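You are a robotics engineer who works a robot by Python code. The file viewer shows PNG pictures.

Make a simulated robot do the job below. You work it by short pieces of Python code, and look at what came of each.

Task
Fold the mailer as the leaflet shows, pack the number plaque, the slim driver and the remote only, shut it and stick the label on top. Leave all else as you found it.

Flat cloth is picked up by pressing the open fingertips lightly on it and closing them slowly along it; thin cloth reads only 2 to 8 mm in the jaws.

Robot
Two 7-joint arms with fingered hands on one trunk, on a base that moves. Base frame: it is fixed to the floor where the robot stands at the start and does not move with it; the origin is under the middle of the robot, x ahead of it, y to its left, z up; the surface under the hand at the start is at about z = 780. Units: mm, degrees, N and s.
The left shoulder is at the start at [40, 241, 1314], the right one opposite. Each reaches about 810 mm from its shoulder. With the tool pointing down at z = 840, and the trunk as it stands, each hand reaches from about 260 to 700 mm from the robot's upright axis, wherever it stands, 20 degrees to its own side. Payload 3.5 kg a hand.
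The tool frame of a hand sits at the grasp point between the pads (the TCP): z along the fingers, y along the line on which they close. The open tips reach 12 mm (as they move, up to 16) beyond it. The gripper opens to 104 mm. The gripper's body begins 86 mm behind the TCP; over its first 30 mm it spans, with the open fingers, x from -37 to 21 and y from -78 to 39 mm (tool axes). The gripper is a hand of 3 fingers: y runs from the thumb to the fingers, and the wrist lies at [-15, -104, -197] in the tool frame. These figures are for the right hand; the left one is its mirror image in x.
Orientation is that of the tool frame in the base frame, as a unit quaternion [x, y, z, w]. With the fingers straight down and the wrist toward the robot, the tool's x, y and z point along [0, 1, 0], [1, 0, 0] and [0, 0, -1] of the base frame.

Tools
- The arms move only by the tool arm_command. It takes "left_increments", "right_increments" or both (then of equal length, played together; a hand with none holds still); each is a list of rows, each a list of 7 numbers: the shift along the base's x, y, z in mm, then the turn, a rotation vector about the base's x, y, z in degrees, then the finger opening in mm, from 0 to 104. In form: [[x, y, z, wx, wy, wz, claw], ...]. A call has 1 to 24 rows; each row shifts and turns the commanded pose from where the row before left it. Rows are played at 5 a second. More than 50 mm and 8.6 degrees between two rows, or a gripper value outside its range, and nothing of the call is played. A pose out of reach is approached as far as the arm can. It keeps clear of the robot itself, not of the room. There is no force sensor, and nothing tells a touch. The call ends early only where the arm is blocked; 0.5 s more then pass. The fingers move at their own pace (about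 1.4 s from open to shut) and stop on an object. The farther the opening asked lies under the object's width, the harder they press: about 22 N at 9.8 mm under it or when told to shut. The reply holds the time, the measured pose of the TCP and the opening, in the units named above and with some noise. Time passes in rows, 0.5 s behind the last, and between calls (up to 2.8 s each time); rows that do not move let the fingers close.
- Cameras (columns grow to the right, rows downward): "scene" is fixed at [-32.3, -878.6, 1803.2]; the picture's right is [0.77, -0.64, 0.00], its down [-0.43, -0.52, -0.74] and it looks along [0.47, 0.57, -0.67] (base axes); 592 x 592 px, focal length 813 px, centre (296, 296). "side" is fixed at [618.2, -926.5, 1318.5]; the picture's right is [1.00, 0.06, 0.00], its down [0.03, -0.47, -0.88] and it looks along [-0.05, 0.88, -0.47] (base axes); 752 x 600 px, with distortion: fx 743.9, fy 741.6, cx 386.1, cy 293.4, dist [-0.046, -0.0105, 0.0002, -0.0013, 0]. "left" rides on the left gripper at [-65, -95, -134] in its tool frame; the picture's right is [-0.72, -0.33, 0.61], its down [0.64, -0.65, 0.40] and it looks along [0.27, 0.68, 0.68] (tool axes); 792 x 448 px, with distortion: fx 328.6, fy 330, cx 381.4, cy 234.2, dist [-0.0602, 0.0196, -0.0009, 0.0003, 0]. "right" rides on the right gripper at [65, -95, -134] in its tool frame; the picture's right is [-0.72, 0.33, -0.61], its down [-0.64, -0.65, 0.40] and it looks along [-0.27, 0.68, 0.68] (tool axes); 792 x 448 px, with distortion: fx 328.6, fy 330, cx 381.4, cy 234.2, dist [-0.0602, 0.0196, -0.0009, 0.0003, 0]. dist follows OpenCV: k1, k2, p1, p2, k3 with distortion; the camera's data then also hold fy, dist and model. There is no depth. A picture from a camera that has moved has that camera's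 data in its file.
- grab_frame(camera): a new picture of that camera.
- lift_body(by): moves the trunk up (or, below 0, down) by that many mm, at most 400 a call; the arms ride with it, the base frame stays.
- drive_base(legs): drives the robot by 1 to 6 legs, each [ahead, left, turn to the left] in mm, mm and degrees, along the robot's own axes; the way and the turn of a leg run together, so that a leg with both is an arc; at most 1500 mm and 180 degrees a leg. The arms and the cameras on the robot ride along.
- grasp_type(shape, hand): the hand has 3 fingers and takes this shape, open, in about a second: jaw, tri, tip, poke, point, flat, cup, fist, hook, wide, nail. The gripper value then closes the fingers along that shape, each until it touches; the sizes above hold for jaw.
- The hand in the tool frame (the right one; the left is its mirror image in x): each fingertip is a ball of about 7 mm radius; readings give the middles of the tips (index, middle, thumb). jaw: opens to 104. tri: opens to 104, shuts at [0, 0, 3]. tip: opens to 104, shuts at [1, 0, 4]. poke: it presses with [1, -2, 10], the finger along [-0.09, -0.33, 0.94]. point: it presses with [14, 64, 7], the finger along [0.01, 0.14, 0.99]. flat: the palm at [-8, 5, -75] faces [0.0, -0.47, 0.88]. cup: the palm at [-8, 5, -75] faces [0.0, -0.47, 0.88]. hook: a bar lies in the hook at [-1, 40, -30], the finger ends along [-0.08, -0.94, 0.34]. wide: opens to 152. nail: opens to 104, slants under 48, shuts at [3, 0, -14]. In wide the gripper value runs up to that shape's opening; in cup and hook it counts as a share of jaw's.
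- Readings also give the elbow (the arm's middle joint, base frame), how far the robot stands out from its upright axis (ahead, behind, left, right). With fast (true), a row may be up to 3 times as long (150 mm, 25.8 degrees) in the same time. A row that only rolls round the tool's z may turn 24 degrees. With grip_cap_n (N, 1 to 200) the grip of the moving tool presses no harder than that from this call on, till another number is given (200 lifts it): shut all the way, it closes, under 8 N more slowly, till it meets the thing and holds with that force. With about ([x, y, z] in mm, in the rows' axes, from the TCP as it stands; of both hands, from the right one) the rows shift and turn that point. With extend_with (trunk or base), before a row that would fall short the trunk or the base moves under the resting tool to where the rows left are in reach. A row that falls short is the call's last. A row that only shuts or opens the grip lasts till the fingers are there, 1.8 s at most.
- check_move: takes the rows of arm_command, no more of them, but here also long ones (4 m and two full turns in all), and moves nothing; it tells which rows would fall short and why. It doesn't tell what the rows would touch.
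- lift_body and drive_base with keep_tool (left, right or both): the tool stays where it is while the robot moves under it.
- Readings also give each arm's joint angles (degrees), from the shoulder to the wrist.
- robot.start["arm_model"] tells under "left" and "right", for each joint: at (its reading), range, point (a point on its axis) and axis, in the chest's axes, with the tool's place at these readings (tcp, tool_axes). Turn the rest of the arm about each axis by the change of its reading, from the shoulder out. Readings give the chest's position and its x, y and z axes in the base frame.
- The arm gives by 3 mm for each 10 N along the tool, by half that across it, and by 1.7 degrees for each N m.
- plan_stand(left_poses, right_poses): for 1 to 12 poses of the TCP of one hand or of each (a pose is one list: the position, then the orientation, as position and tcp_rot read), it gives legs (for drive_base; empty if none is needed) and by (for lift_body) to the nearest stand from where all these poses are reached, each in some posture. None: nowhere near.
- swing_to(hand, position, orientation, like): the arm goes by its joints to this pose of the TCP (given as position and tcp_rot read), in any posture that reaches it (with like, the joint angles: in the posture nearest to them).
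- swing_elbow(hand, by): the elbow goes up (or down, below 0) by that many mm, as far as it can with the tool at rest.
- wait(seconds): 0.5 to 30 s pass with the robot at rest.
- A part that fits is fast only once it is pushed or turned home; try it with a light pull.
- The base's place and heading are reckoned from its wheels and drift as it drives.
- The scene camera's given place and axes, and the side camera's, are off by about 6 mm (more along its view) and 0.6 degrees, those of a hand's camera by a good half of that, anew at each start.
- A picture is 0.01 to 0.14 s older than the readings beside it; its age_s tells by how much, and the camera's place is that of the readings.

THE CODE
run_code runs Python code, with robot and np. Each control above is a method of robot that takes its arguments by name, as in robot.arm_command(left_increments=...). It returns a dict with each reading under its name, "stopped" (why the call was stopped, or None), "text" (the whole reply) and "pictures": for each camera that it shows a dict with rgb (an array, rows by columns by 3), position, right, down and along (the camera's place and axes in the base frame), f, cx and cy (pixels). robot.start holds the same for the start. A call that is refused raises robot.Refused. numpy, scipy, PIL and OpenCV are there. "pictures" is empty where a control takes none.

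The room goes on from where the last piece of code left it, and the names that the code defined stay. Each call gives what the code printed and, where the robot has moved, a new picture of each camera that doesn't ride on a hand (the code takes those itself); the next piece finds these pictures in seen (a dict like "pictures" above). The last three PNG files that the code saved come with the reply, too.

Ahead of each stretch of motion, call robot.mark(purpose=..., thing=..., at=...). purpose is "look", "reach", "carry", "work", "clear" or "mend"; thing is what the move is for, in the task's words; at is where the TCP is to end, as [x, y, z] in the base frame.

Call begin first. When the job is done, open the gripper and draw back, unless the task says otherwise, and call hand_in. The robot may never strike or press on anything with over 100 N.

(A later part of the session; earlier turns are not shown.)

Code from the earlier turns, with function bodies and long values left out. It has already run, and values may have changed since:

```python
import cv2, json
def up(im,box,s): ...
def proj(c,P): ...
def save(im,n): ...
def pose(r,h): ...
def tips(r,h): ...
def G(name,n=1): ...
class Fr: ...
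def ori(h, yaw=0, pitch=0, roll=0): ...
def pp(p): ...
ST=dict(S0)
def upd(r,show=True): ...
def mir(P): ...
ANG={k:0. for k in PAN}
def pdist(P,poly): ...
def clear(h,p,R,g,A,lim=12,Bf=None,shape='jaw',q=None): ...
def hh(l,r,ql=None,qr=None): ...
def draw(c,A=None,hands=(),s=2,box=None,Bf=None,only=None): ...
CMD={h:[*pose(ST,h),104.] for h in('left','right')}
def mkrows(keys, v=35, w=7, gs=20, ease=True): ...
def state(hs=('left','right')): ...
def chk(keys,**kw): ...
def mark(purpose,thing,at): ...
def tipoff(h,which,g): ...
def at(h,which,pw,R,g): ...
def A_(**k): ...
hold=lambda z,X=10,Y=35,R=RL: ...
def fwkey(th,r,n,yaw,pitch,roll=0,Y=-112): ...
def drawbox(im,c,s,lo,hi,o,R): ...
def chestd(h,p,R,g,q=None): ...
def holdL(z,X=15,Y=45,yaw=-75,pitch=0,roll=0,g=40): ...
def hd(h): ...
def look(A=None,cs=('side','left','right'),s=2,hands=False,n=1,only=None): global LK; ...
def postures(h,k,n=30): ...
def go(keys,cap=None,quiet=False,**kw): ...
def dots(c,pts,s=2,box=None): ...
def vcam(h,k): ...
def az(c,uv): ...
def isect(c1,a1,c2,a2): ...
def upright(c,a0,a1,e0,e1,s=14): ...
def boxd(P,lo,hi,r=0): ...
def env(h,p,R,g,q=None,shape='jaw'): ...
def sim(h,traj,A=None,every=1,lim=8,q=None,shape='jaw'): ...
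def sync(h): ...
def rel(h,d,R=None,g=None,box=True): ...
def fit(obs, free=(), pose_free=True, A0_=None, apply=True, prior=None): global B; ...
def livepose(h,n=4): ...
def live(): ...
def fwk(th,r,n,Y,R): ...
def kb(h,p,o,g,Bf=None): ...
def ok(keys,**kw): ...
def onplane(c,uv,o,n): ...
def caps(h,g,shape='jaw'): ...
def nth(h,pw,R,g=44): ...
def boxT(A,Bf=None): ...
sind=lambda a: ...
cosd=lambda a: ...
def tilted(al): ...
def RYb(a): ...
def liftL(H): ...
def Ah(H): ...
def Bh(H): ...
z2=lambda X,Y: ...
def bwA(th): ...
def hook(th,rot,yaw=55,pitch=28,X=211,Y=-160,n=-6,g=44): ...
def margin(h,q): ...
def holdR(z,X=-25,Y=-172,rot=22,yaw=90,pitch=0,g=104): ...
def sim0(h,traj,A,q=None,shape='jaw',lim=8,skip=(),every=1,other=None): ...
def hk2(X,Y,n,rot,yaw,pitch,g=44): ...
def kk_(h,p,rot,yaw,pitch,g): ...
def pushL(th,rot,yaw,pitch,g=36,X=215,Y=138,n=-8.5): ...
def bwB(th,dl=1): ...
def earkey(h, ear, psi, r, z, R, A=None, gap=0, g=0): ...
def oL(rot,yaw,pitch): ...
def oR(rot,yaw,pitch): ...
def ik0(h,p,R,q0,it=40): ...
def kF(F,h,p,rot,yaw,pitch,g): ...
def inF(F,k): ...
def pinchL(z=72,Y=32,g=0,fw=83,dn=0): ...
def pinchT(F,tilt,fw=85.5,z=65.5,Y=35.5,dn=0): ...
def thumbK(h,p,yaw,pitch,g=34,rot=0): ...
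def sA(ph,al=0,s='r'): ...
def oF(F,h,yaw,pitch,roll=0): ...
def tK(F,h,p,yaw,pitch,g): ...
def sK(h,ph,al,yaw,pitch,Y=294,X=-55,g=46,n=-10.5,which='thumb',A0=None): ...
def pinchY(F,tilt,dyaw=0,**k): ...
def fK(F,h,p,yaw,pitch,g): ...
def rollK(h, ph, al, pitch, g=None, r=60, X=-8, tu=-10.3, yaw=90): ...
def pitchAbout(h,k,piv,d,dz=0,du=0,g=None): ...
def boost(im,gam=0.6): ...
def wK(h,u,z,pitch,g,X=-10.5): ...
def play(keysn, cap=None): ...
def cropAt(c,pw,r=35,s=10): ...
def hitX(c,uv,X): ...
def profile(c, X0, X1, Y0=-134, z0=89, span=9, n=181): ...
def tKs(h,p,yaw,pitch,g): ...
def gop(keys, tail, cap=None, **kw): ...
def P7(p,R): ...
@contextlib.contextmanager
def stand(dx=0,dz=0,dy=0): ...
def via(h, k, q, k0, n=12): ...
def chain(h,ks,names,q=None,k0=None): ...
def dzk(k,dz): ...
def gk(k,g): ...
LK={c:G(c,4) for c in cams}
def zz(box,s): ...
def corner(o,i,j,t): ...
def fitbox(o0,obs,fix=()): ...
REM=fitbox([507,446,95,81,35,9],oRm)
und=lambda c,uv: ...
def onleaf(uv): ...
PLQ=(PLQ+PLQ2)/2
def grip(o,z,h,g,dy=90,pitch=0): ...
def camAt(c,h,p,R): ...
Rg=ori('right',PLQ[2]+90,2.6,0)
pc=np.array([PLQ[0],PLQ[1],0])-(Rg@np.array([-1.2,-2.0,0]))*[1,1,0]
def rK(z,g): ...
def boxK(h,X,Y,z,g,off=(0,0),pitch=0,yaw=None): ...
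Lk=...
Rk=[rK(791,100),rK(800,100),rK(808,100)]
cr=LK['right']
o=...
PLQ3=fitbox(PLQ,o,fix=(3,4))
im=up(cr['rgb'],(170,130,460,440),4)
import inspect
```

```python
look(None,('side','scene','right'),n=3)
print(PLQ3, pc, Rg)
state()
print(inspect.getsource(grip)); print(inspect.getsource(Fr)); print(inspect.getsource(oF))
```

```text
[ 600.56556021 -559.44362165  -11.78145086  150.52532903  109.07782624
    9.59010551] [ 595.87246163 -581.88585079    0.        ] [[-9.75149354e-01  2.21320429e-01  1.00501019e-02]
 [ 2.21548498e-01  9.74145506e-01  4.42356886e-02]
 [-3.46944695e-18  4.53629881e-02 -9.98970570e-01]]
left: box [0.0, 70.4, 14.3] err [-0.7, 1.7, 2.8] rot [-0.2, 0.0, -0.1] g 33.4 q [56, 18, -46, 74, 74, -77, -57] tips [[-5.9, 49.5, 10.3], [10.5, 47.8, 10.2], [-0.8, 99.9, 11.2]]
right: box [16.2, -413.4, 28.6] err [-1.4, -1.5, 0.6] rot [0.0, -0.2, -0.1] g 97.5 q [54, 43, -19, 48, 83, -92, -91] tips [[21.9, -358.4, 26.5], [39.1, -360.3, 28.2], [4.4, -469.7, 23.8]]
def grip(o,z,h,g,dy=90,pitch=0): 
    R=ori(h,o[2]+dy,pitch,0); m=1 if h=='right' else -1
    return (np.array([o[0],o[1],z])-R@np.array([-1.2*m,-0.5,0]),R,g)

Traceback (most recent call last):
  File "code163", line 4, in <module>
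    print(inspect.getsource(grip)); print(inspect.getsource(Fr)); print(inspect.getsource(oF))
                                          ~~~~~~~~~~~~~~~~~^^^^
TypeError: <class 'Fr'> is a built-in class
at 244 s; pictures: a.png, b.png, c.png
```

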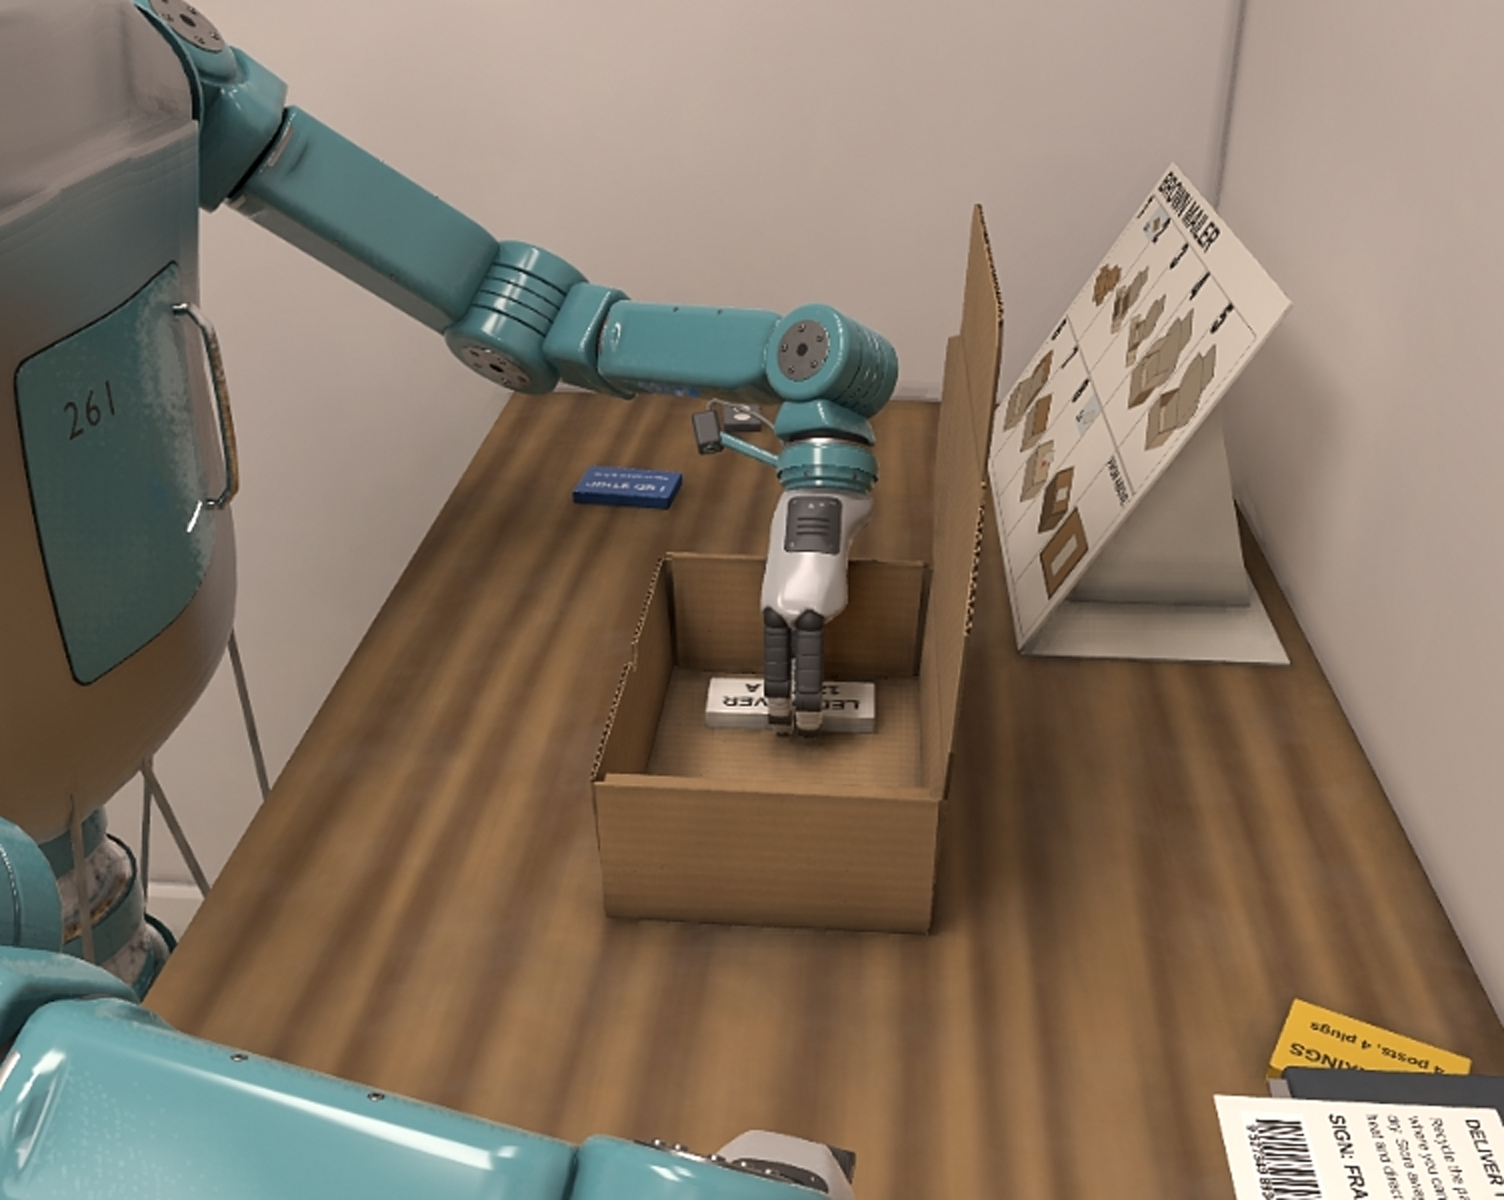

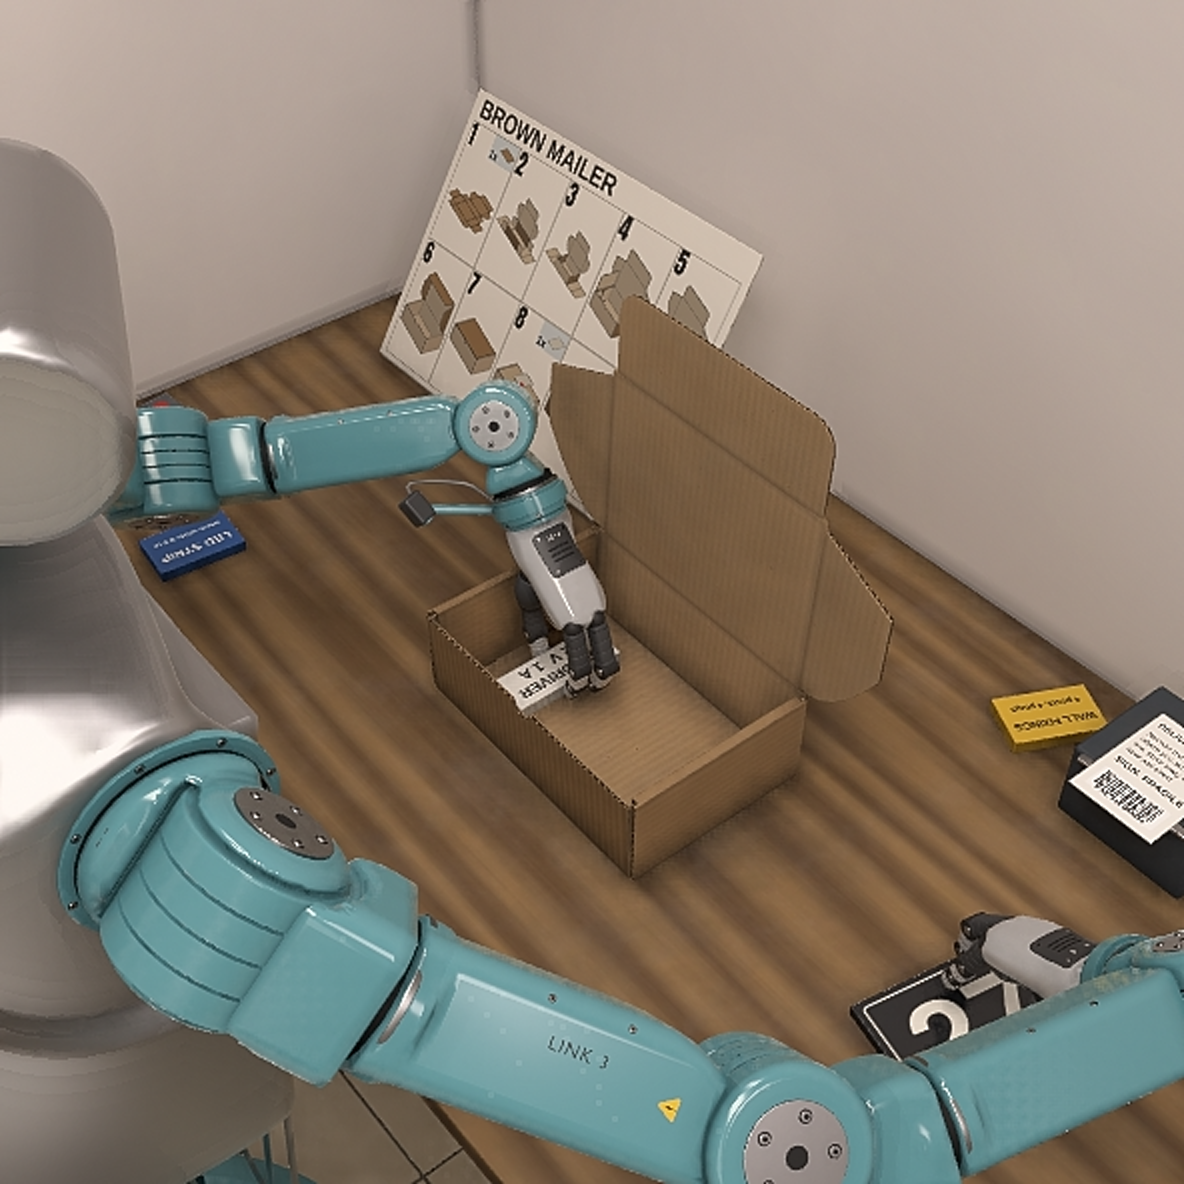

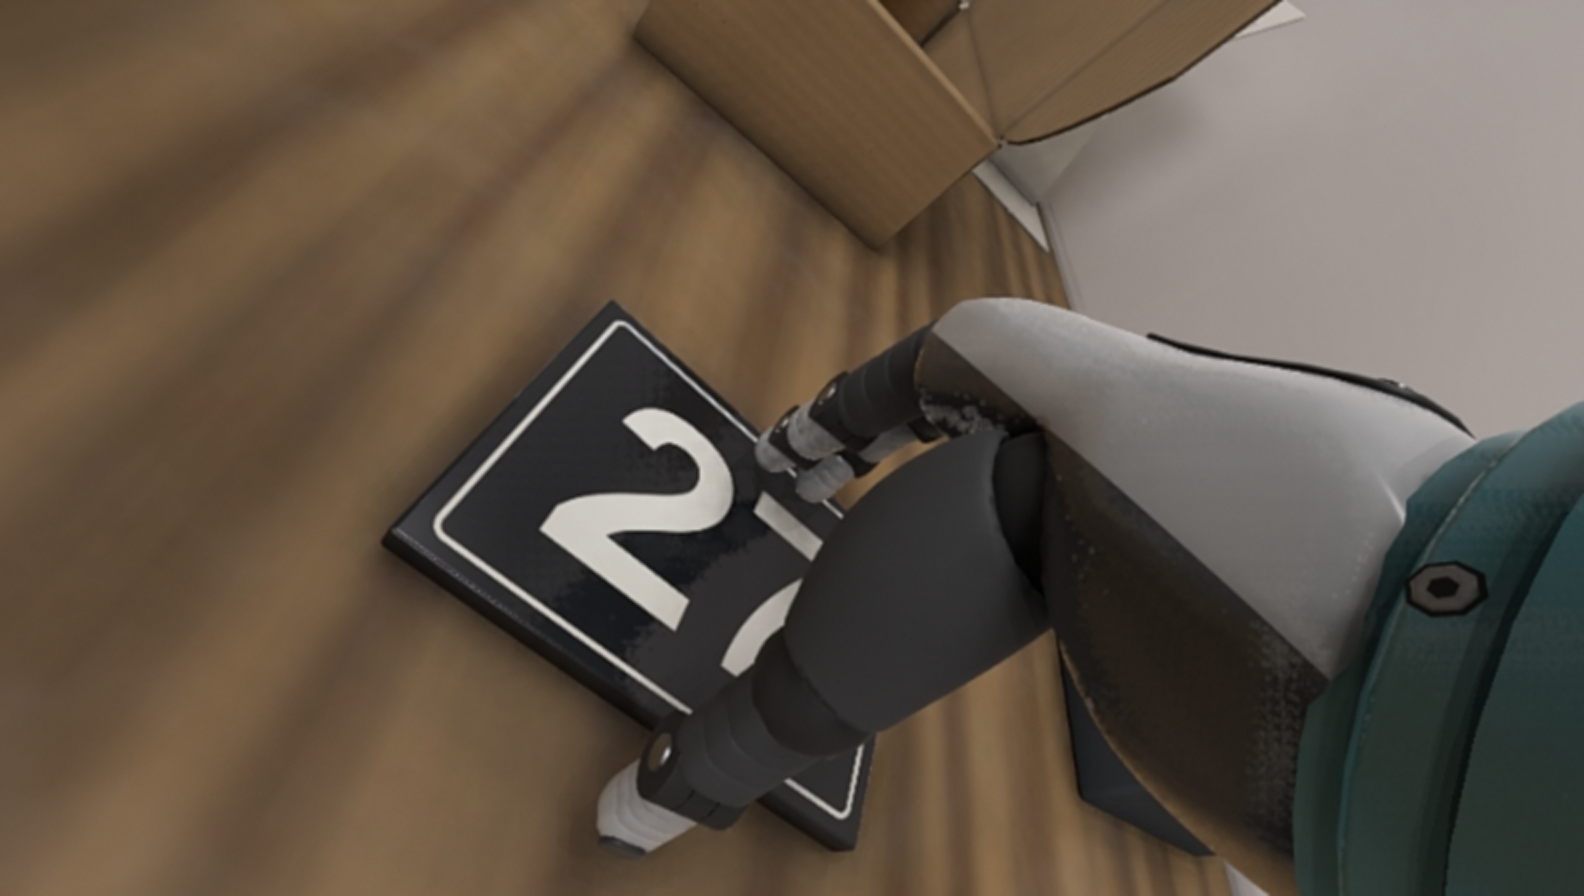

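```python
def rect(o,z):
    a=np.radians(o[2]); u=np.array([np.cos(a),np.sin(a),0]); v=np.array([-np.sin(a),np.cos(a),0]); c=np.array([o[0],o[1],z])
    return np.array([c+i*o[3]/2*u+j*o[4]/2*v for i,j in[(-1,-1),(1,-1),(1,1),(-1,1)]])
def ov(c,polys_,box,s,k=None):
    im=np.ascontiguousarray(up(c['rgb'],box,s))
    if k: im=np.clip(255*(im/255.)**k,0,255).astype(np.uint8)
    f=lambda q:(q-np.array(box[:2])+.5)*s-.5
    for P in polys_:
        for a,b in zip(P,np.roll(P,-1,0)):
            q=f(proj(c,a+(b-a)*np.linspace(0,1,12)[:,None])); q=q[~np.isnan(q).any(1)]
            if len(q)>1: cv2.polylines(im,[np.round(q*8).astype(np.int32)],False,(0,255,255),1,cv2.LINE_AA,3)
    return im
save(ov(LK['right'],[rect(PLQ3,788),rect(PLQ3,780)],(170,130,470,440),4,0.55),'a.png')
save(ov(LK['right'],[],(170,220,270,320),12,0.5),'b.png')
save(ov(LK['scene'],[rect(PLQ3,788)],(410,450,560,560),8,0.6),'c.png')
print(ST['right_fingertips'])
```

```text
[[5.9, 54.8, 4.6], [-11.3, 56.6, 3.1], [-0.2, -57.7, 2.1]]
at 244 s; pictures: a.png, b.png, c.png
```

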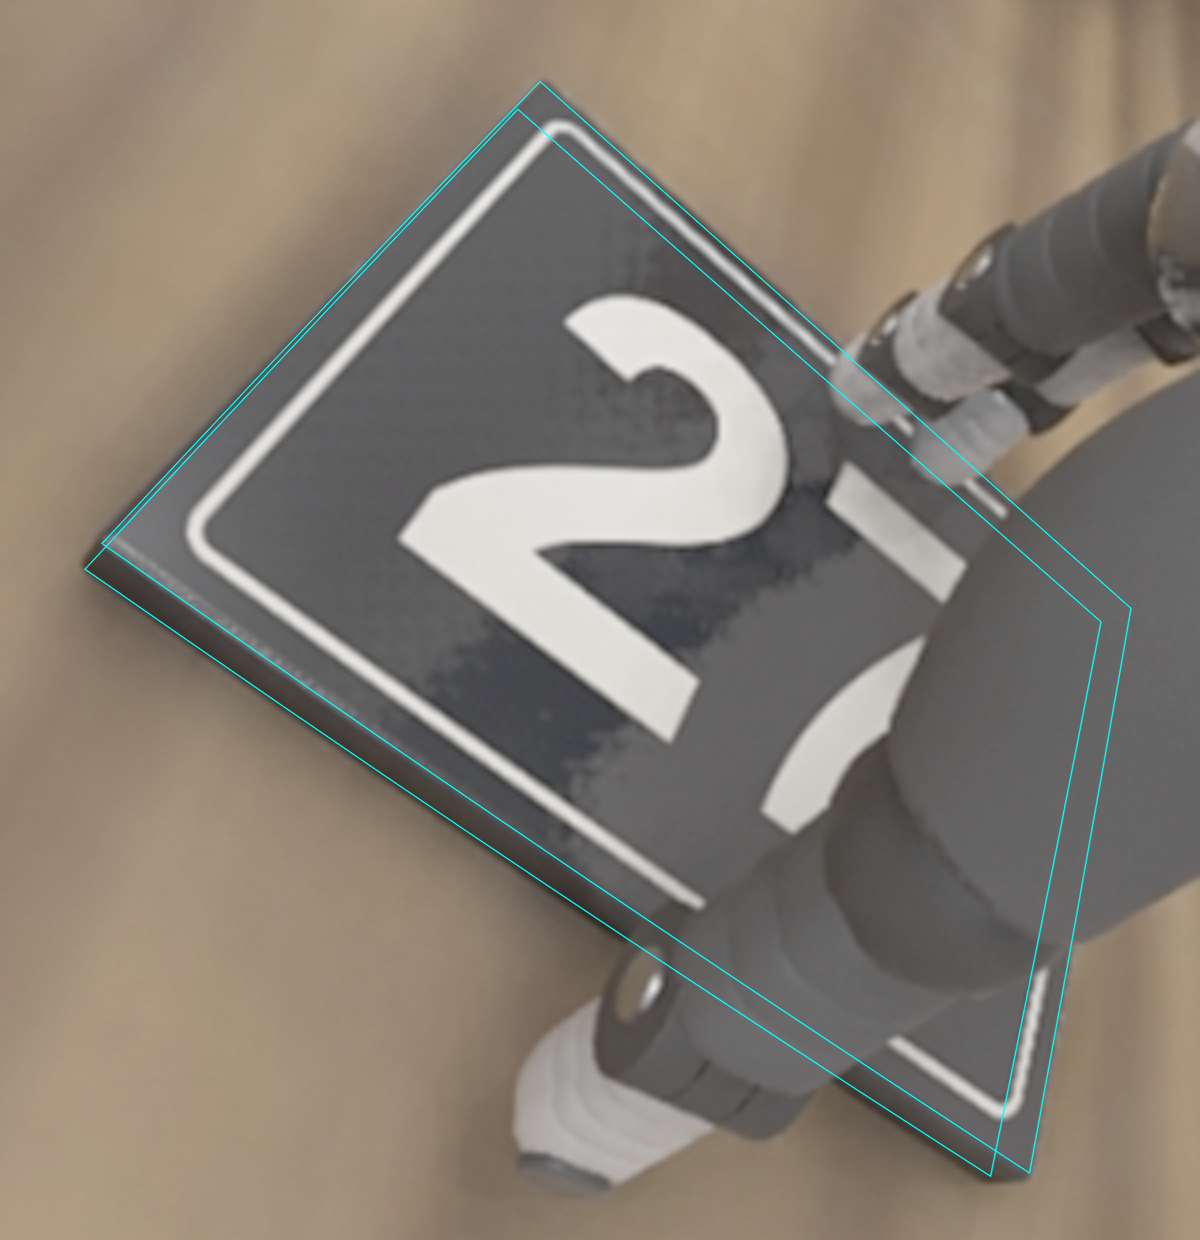

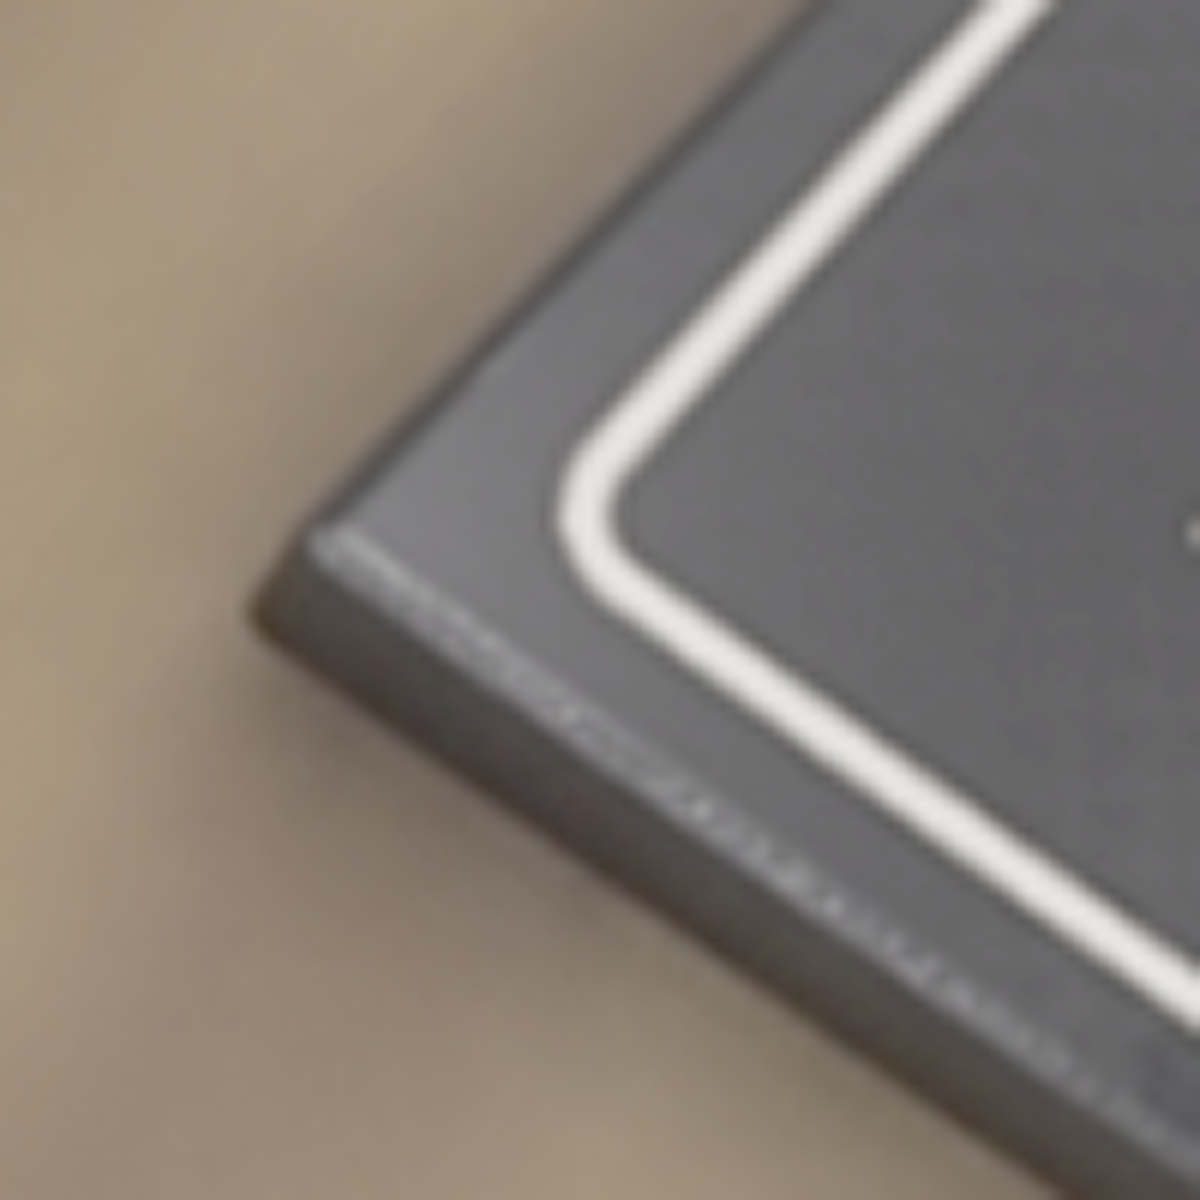

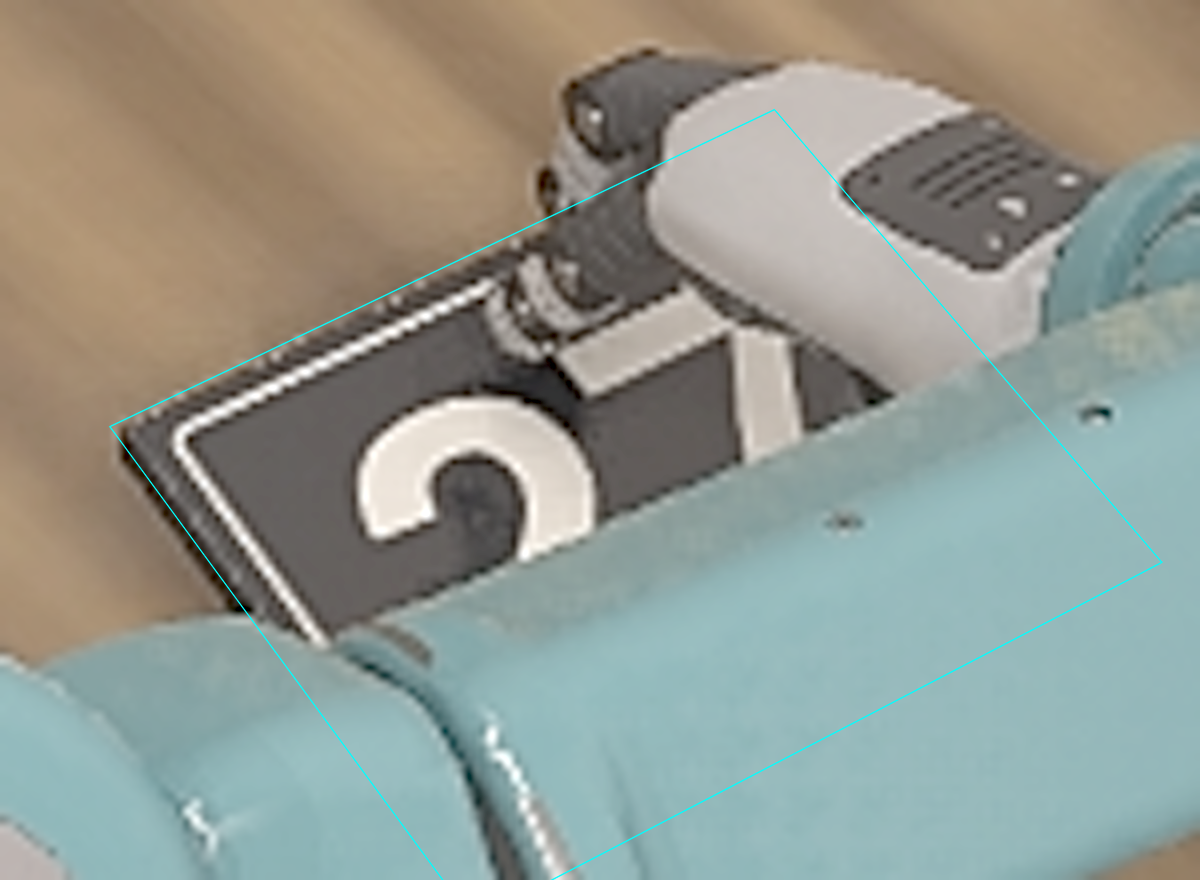

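```python
k1=boxK('left',2,73,12,50,off=(1.2,-4.3))
k2=boxK('left',0,68,70,52,off=(1.2,-4.3))
k3=boxK('left',-12,72,135,52,off=(1.2,-4.3))
k4=(np.array([525,70,945.]),ori('left',-62,0,0),52)
k5=(np.array([500,290,915.]),ori('left',-15,0,5),52)
k6=(np.array([500,428,862.]),ori('left',5,0,8),52)
print(ok({'left':[k1,k2,k3,k4,k5,k6]},v=[35,30,35,45,45,35]))
```

```text
True
at 244 s; pictures: scene, side
```

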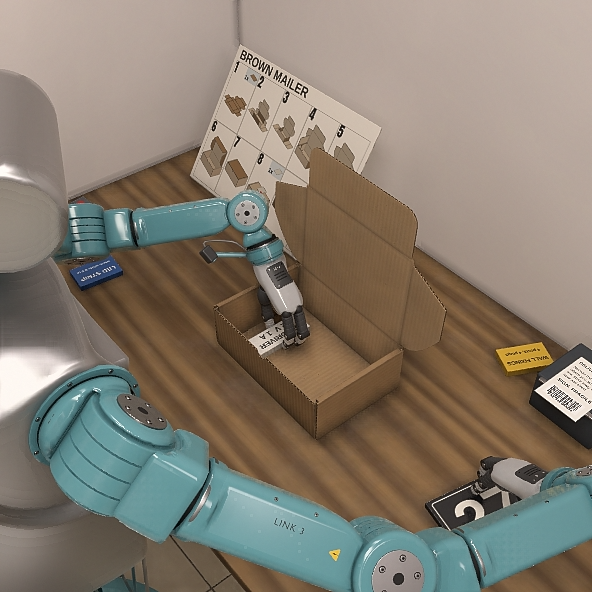

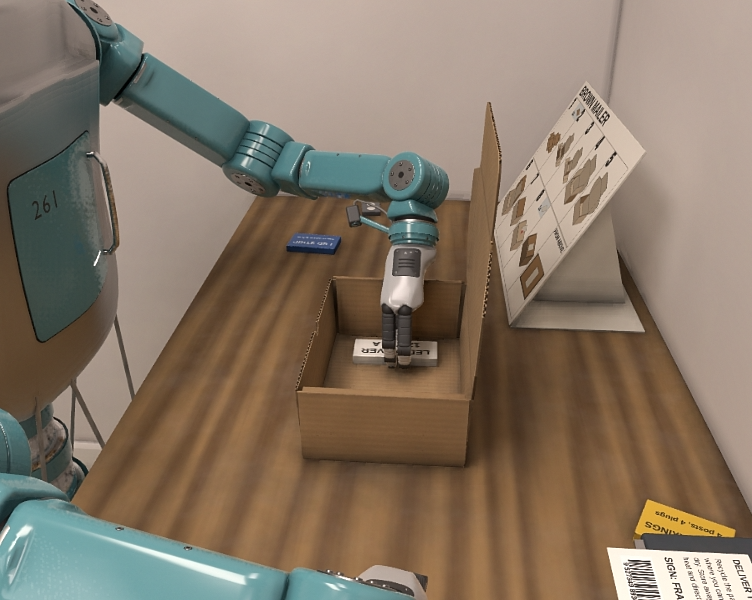

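```python
rows,traj=mkrows({'left':[k1,k2,k3,k4,k5,k6]},v=[35,30,35,45,45,35])
q=sim0('left',traj['left'],ANG,every=2)
```

```text
1 [1, 69, 12] [56, 18, -47, 73, 73, -77, -57] 0 elb [363, 147, 971] {} {'base:thumb': -2.3, 'base:index': -2.3, 'base:middle': -2.7, 'table:thumb': 0.7, 'table:index': 0.7, 'table:middle': 0.3} 
3 [0, 66, 37] [58, 18, -46, 76, 74, -79, -54] 0 elb [368, 149, 978] {} {} 
5 [-5, 65, 103] [62, 19, -44, 83, 76, -86, -46] 0 elb [380, 157, 999] {} {} 
7 [-20, 79, 144] [63, 23, -42, 91, 78, -90, -39] 0 elb [380, 175, 1008] {} {} 
9 [-44, 156, 159] [57, 37, -34, 106, 80, -89, -28] 0 elb [337, 242, 1005] {} {} 
11 [-63, 241, 165] [47, 51, -23, 114, 82, -84, -21] 0 elb [276, 303, 1017] {} {} 
13 [-74, 301, 162] [35, 62, -14, 117, 82, -78, -16] 0 elb [225, 337, 1038] {} {} 
15 [-83, 357, 155] [18, 72, -2, 119, 81, -68, -9] 0 elb [177, 361, 1070] {} {} 
17 [-89, 411, 145] [-3, 72, 18, 119, 75, -65, -3] 0 elb [144, 364, 1071] {} {} 
19 [-91, 466, 133] [-9, 67, 26, 115, 68, -67, -2] 0 elb [127, 357, 1052] {} {} 
21 [-92, 523, 115] [-10, 65, 28, 108, 64, -65, -2] 0 elb [120, 353, 1042] {} {} 
23 [-93, 580, 90] [-9, 64, 26, 98, 60, -61, -2] 0 elb [121, 351, 1038] {} {} 
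24 [-93, 597, 82] [-8, 65, 25, 95, 60, -60, -2] 0 elb [123, 351, 1038] {'lwall': (36, 'wrist')} {}
at 244 s; pictures: none, as the robot has not moved
```

```python
mark('clear','slim driver',k3[0])
play({'left':[(k1,2)]})
go({'left':[k2,k3,k4,k5,k6]},v=[30,35,45,45,35])
look(None,('side','left'),n=2)
```

```text
t 245.8
left: box [0.3, 70.8, 14.3] err [-0.4, 2.1, 2.3] rot [-0.2, -0.1, -0.1] g 48.8 q [56, 18, -46, 74, 74, -77, -57] tips [[-5.3, 38.2, 10.1], [10.9, 40.7, 11.1], [1.0, 102.7, 11.1]]
right: box [16.3, -412.9, 28.7] err [-1.3, -1.0, 0.7] rot [0.0, -0.2, -0.1] g 96.9 q [54, 43, -19, 48, 83, -92, -91] tips [[22.0, -357.9, 26.6], [39.2, -359.8, 28.3], [4.5, -469.2, 23.9]]
t 251.0 23 rows
left: box [-94.5, 597.3, 81.8] err [-1.4, 0.8, -0.2] rot [0.1, -0.0, -0.1] g 50.8 q [-9, 64, 26, 96, 60, -60, -3] tips [[-61.5, 595.7, 76.8], [-63.5, 612.1, 79.9], [-128.1, 593.7, 78.9]]
right: box [16.6, -413.3, 28.2] err [-1.0, -1.5, 0.2] rot [0.0, -0.2, -0.1] g 96.9 q [54, 43, -19, 48, 83, -92, -91] tips [[22.3, -358.4, 26.1], [39.5, -360.3, 27.8], [4.8, -469.7, 23.4]]
at 251 s; pictures: scene, side, a.png, b.png
```

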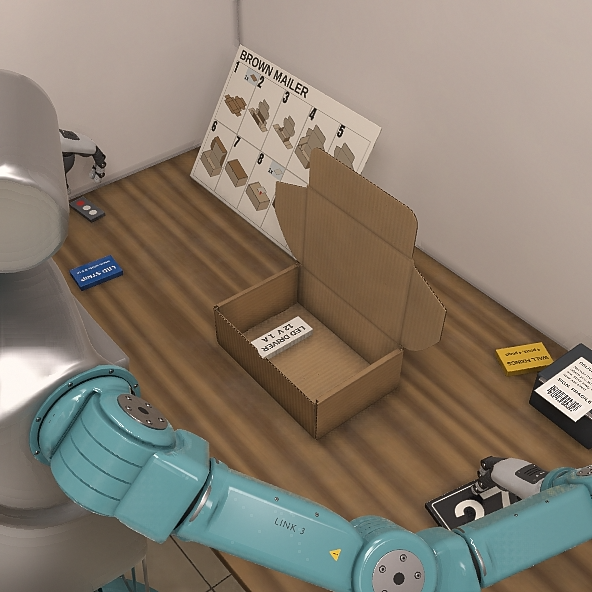

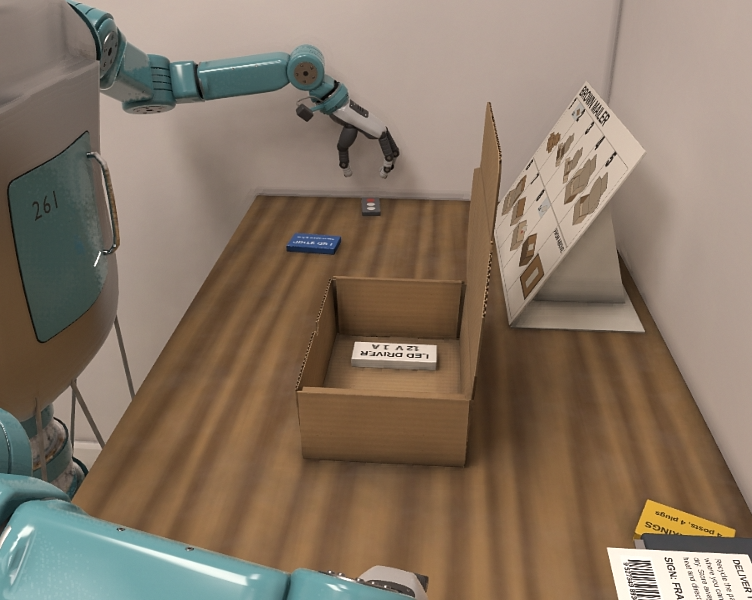

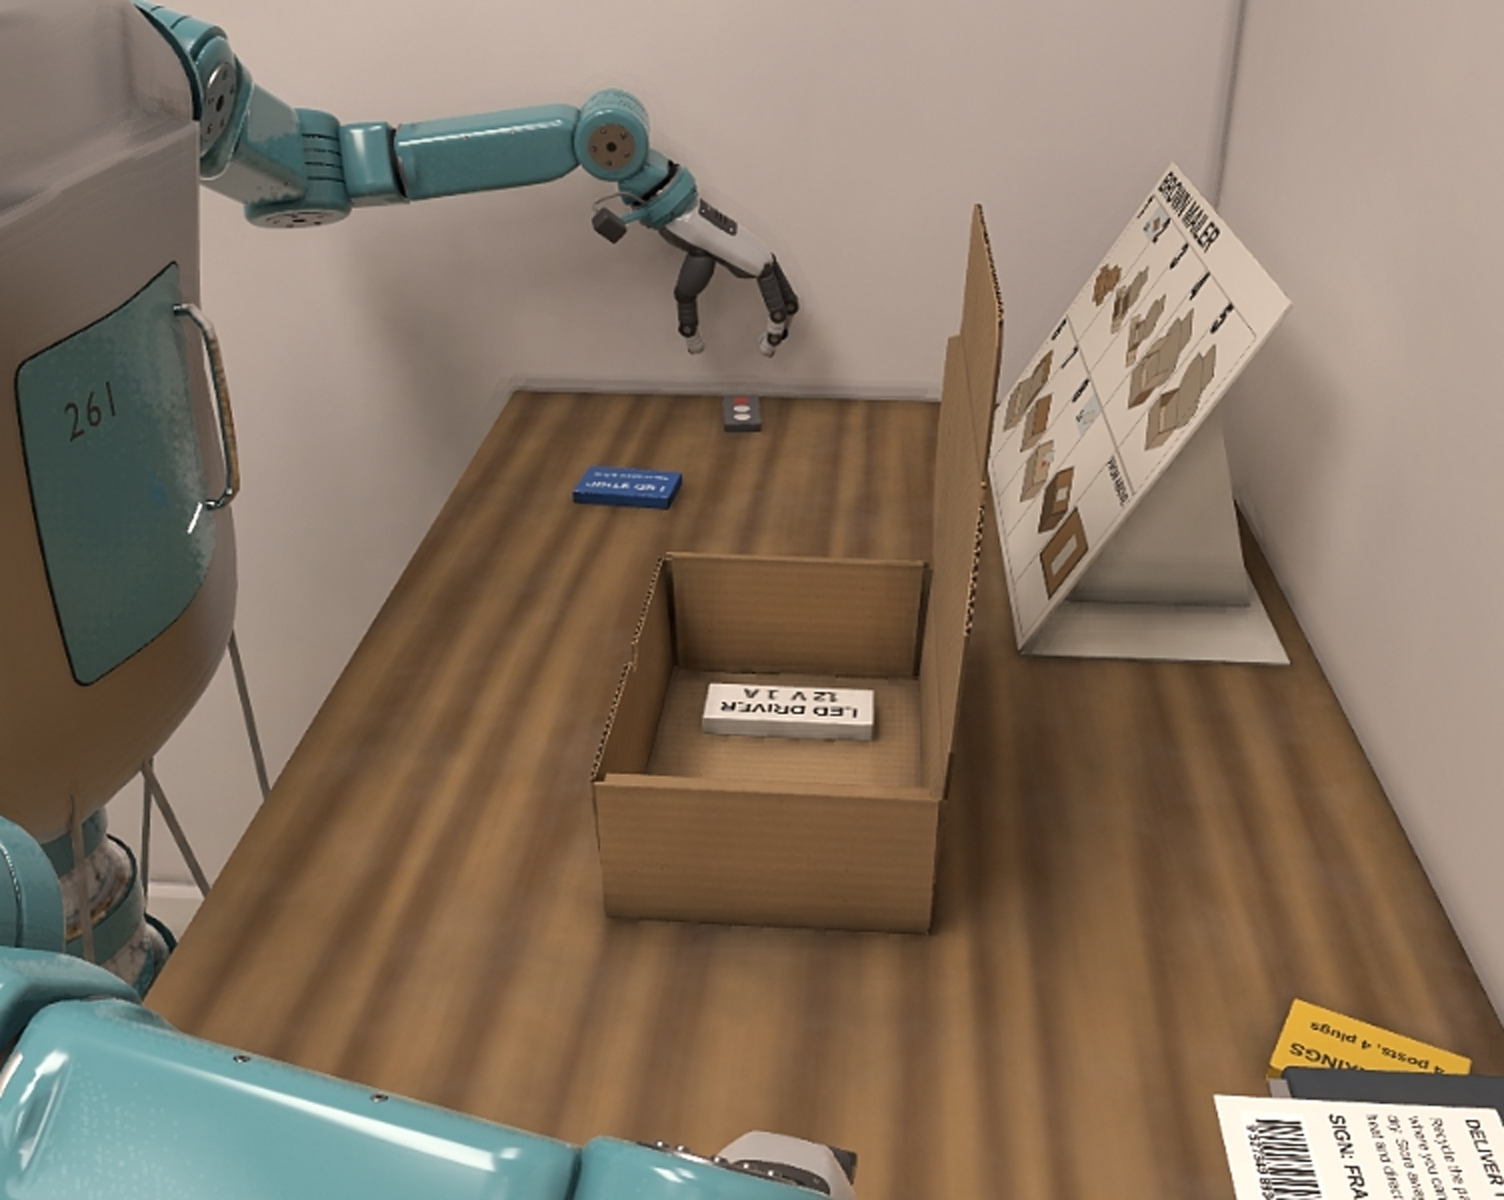

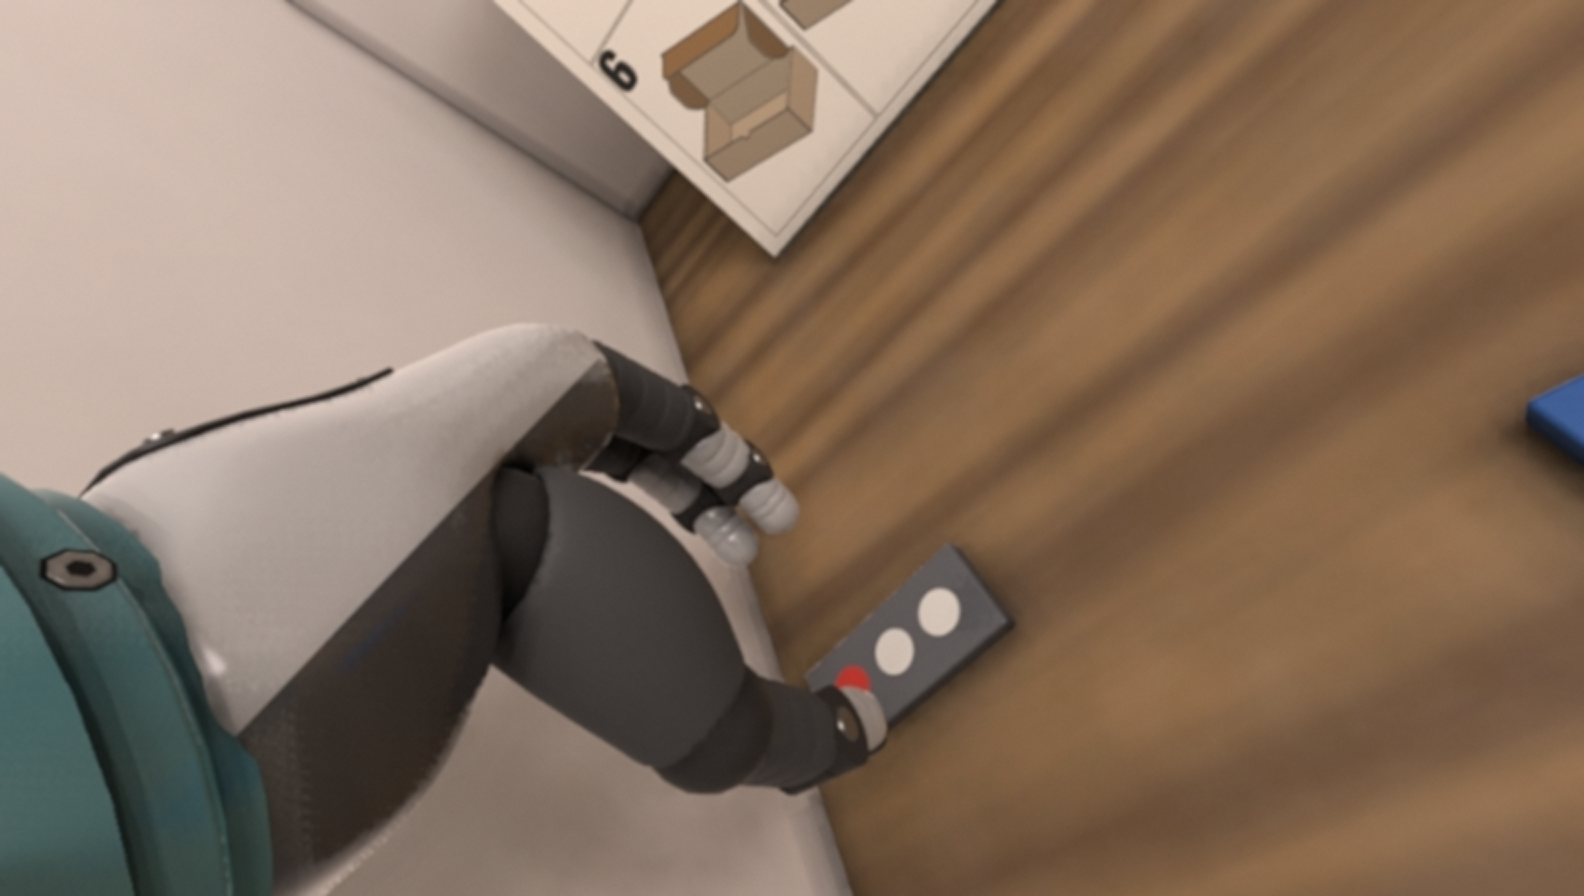

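```python
Rg=ori('right',PLQ3[2]+90,0,0)
pc=np.array([PLQ3[0],PLQ3[1],0])-(Rg@np.array([-1.2,-2,0]))*[1,1,0]+np.array([0.7,0.8,0])
def rinfo():
    p,R=pose(ST,'right'); T=tips(ST,'right'); c=np.array([PLQ3[0],PLQ3[1],780]); 
    print('  tcp',pp(p),'pitch',round(float(np.degrees(np.arcsin(R[2,1]))),2),'g',ST['right_gripper_width'],'tool tips',ST['right_fingertips'],'\n  tips rel plaque (u,v,z)',pp(((T-c)@Rg)*[1,1,-1]))
mark('mend','number plaque',rK(788,0)[0])
go({'right':[(pc+[0,-3,806],Rg,120),rK(797,121),rK(787.5,119)]},v=[14,8,5],gs=10,quiet=True); rinfo()
play({'right':[(rK(788,104),4)]},cap=7); rinfo()
LK['right']=G('right',2); save(ov(LK['right'],[rect(PLQ3,788)],(170,130,470,440),4,0.55),'a.png')
```

```text
tcp [600.2, -558.0, 787.1] pitch 0.1 g 119.2 tool tips [[5.9, 65.7, -1.6], [-10.4, 67.1, 0.0], [-0.1, -67.1, -2.7]] 
  tips rel plaque (u,v,z) [[6.6, 67.0, 8.8], [-9.7, 68.5, 7.2], [0.5, -65.8, 9.7]]
t 254.2
left: box [-94.7, 597.2, 81.8] err [-1.6, 0.7, -0.2] rot [-0.0, -0.2, -0.1] g 50.8 q [-9, 64, 26, 96, 60, -60, -2] tips [[-61.7, 595.5, 76.9], [-63.7, 612.0, 80.0], [-128.2, 593.6, 78.8]]
right: box [21.2, -386.8, 10.6] err [-0.6, -0.5, 2.6] rot [0.5, -0.0, -0.0] g 106.7 q [52, 40, -21, 51, 81, -90, -89] tips [[26.9, -327.1, 8.9], [43.3, -330.9, 7.6], [9.0, -447.8, 9.8]]
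  tcp [599.9, -556.9, 790.6] pitch 0.46 g 106.7 tool tips [[5.8, 59.7, 2.2], [-11.1, 59.0, 3.5], [0.3, -62.2, 0.3]] 
  tips rel plaque (u,v,z) [[6.9, 62.1, 8.9], [-10.0, 61.4, 7.6], [1.5, -59.8, 9.8]]
at 254 s; pictures: scene, side, a.png
```

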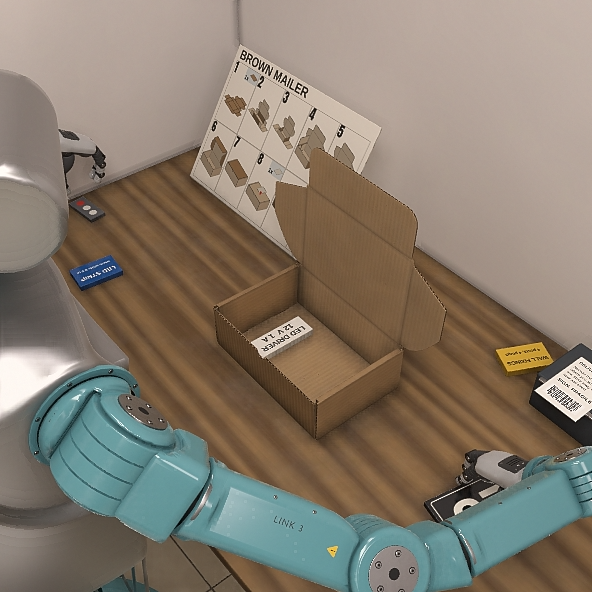

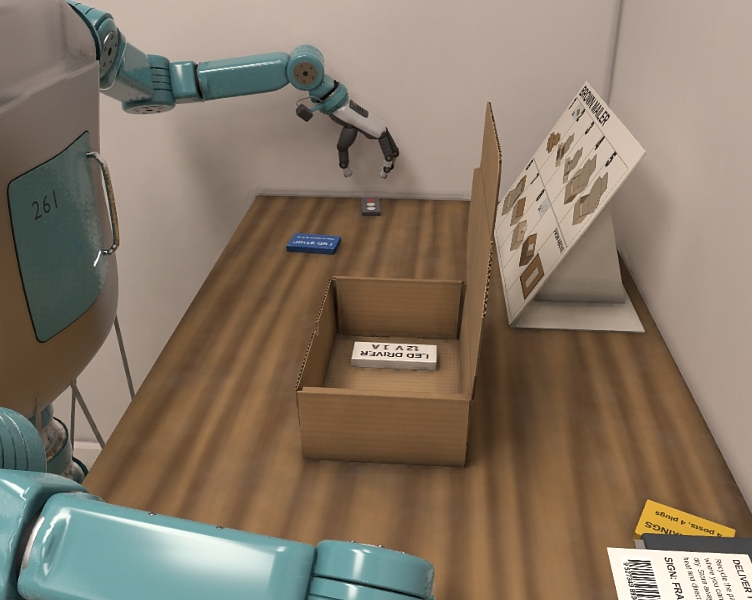

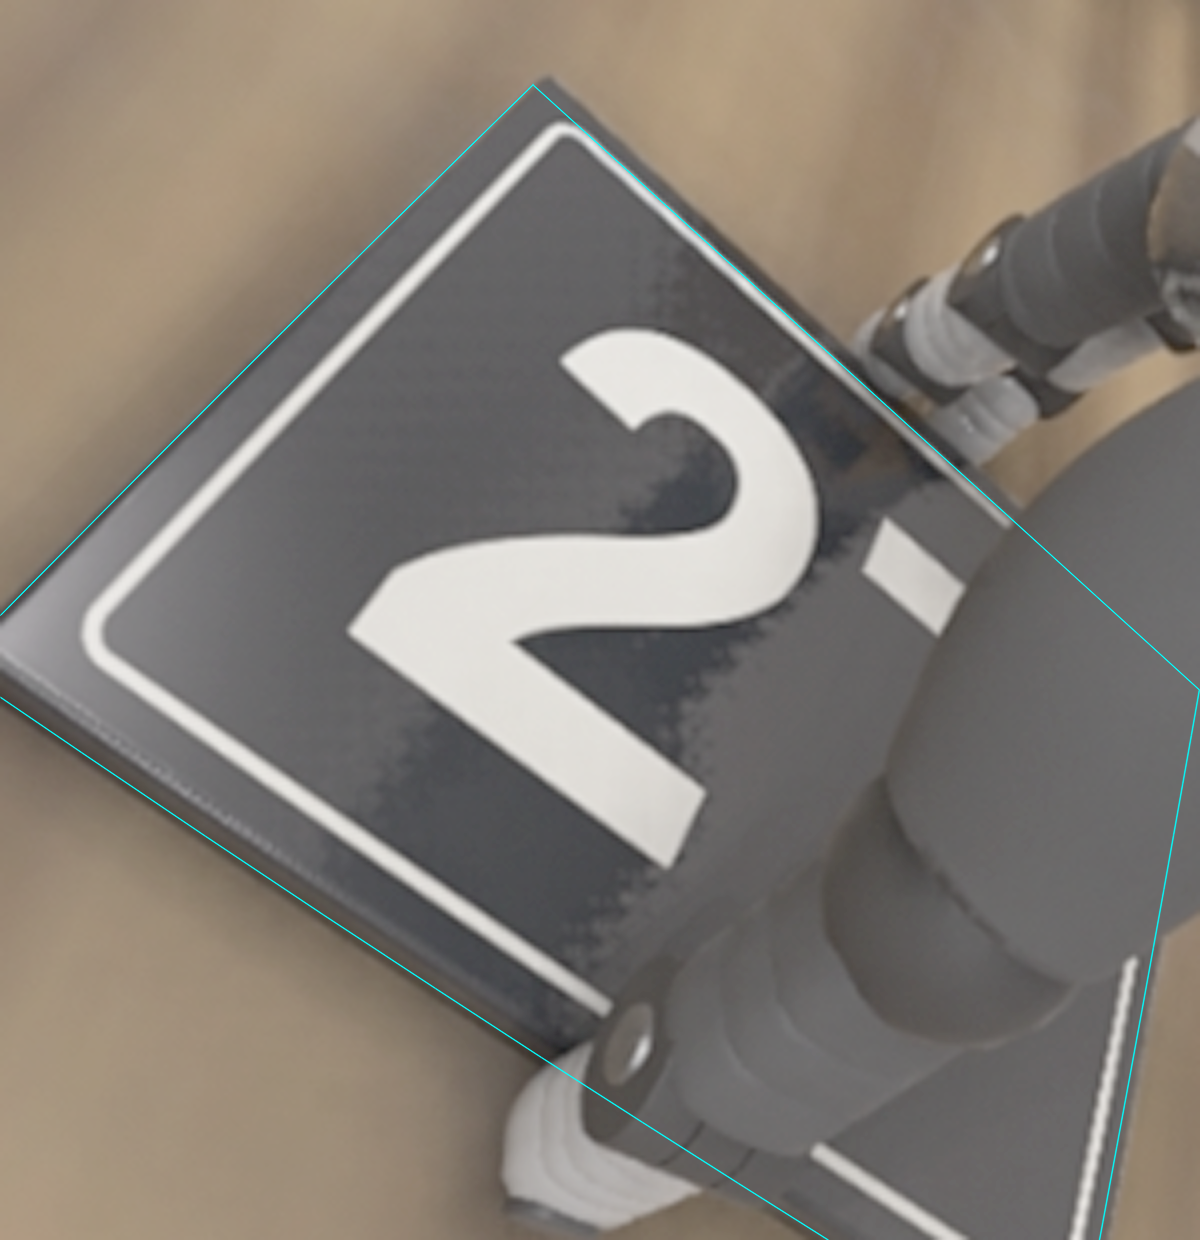

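```python
Rg=ori('right',PLQ3[2]+90,0.4,0)
play({'right':[(rK(778.5,104),4)]},cap=7); rinfo()
LK['right']=G('right',1); save(ov(LK['right'],[rect(PLQ3,788)],(170,130,470,440),4,0.55),'a.png')
```

```text
t 255.4
left: box [-95.1, 597.2, 82.5] err [-2.0, 0.7, 0.5] rot [-0.0, -0.2, -0.1] g 50.8 q [-9, 64, 26, 96, 60, -60, -3] tips [[-62.1, 595.5, 77.6], [-64.1, 612.0, 80.7], [-128.6, 593.6, 79.5]]
right: box [21.1, -387.8, 7.3] err [-0.7, -1.5, 8.8] rot [1.0, -0.6, 0.1] g 107.8 q [53, 40, -21, 49, 81, -90, -91] tips [[26.7, -328.0, 6.7], [41.9, -331.2, 7.2], [9.3, -449.9, 6.7]]
  tcp [599.8, -557.9, 787.3] pitch 1.54 g 107.8 tool tips [[5.8, 59.7, 2.2], [-9.7, 59.5, 1.8], [-0.1, -63.2, -1.1]] 
  tips rel plaque (u,v,z) [[6.9, 61.1, 6.2], [-8.6, 60.9, 6.7], [0.9, -61.8, 7.1]]
at 255 s; pictures: scene, side, a.png
```

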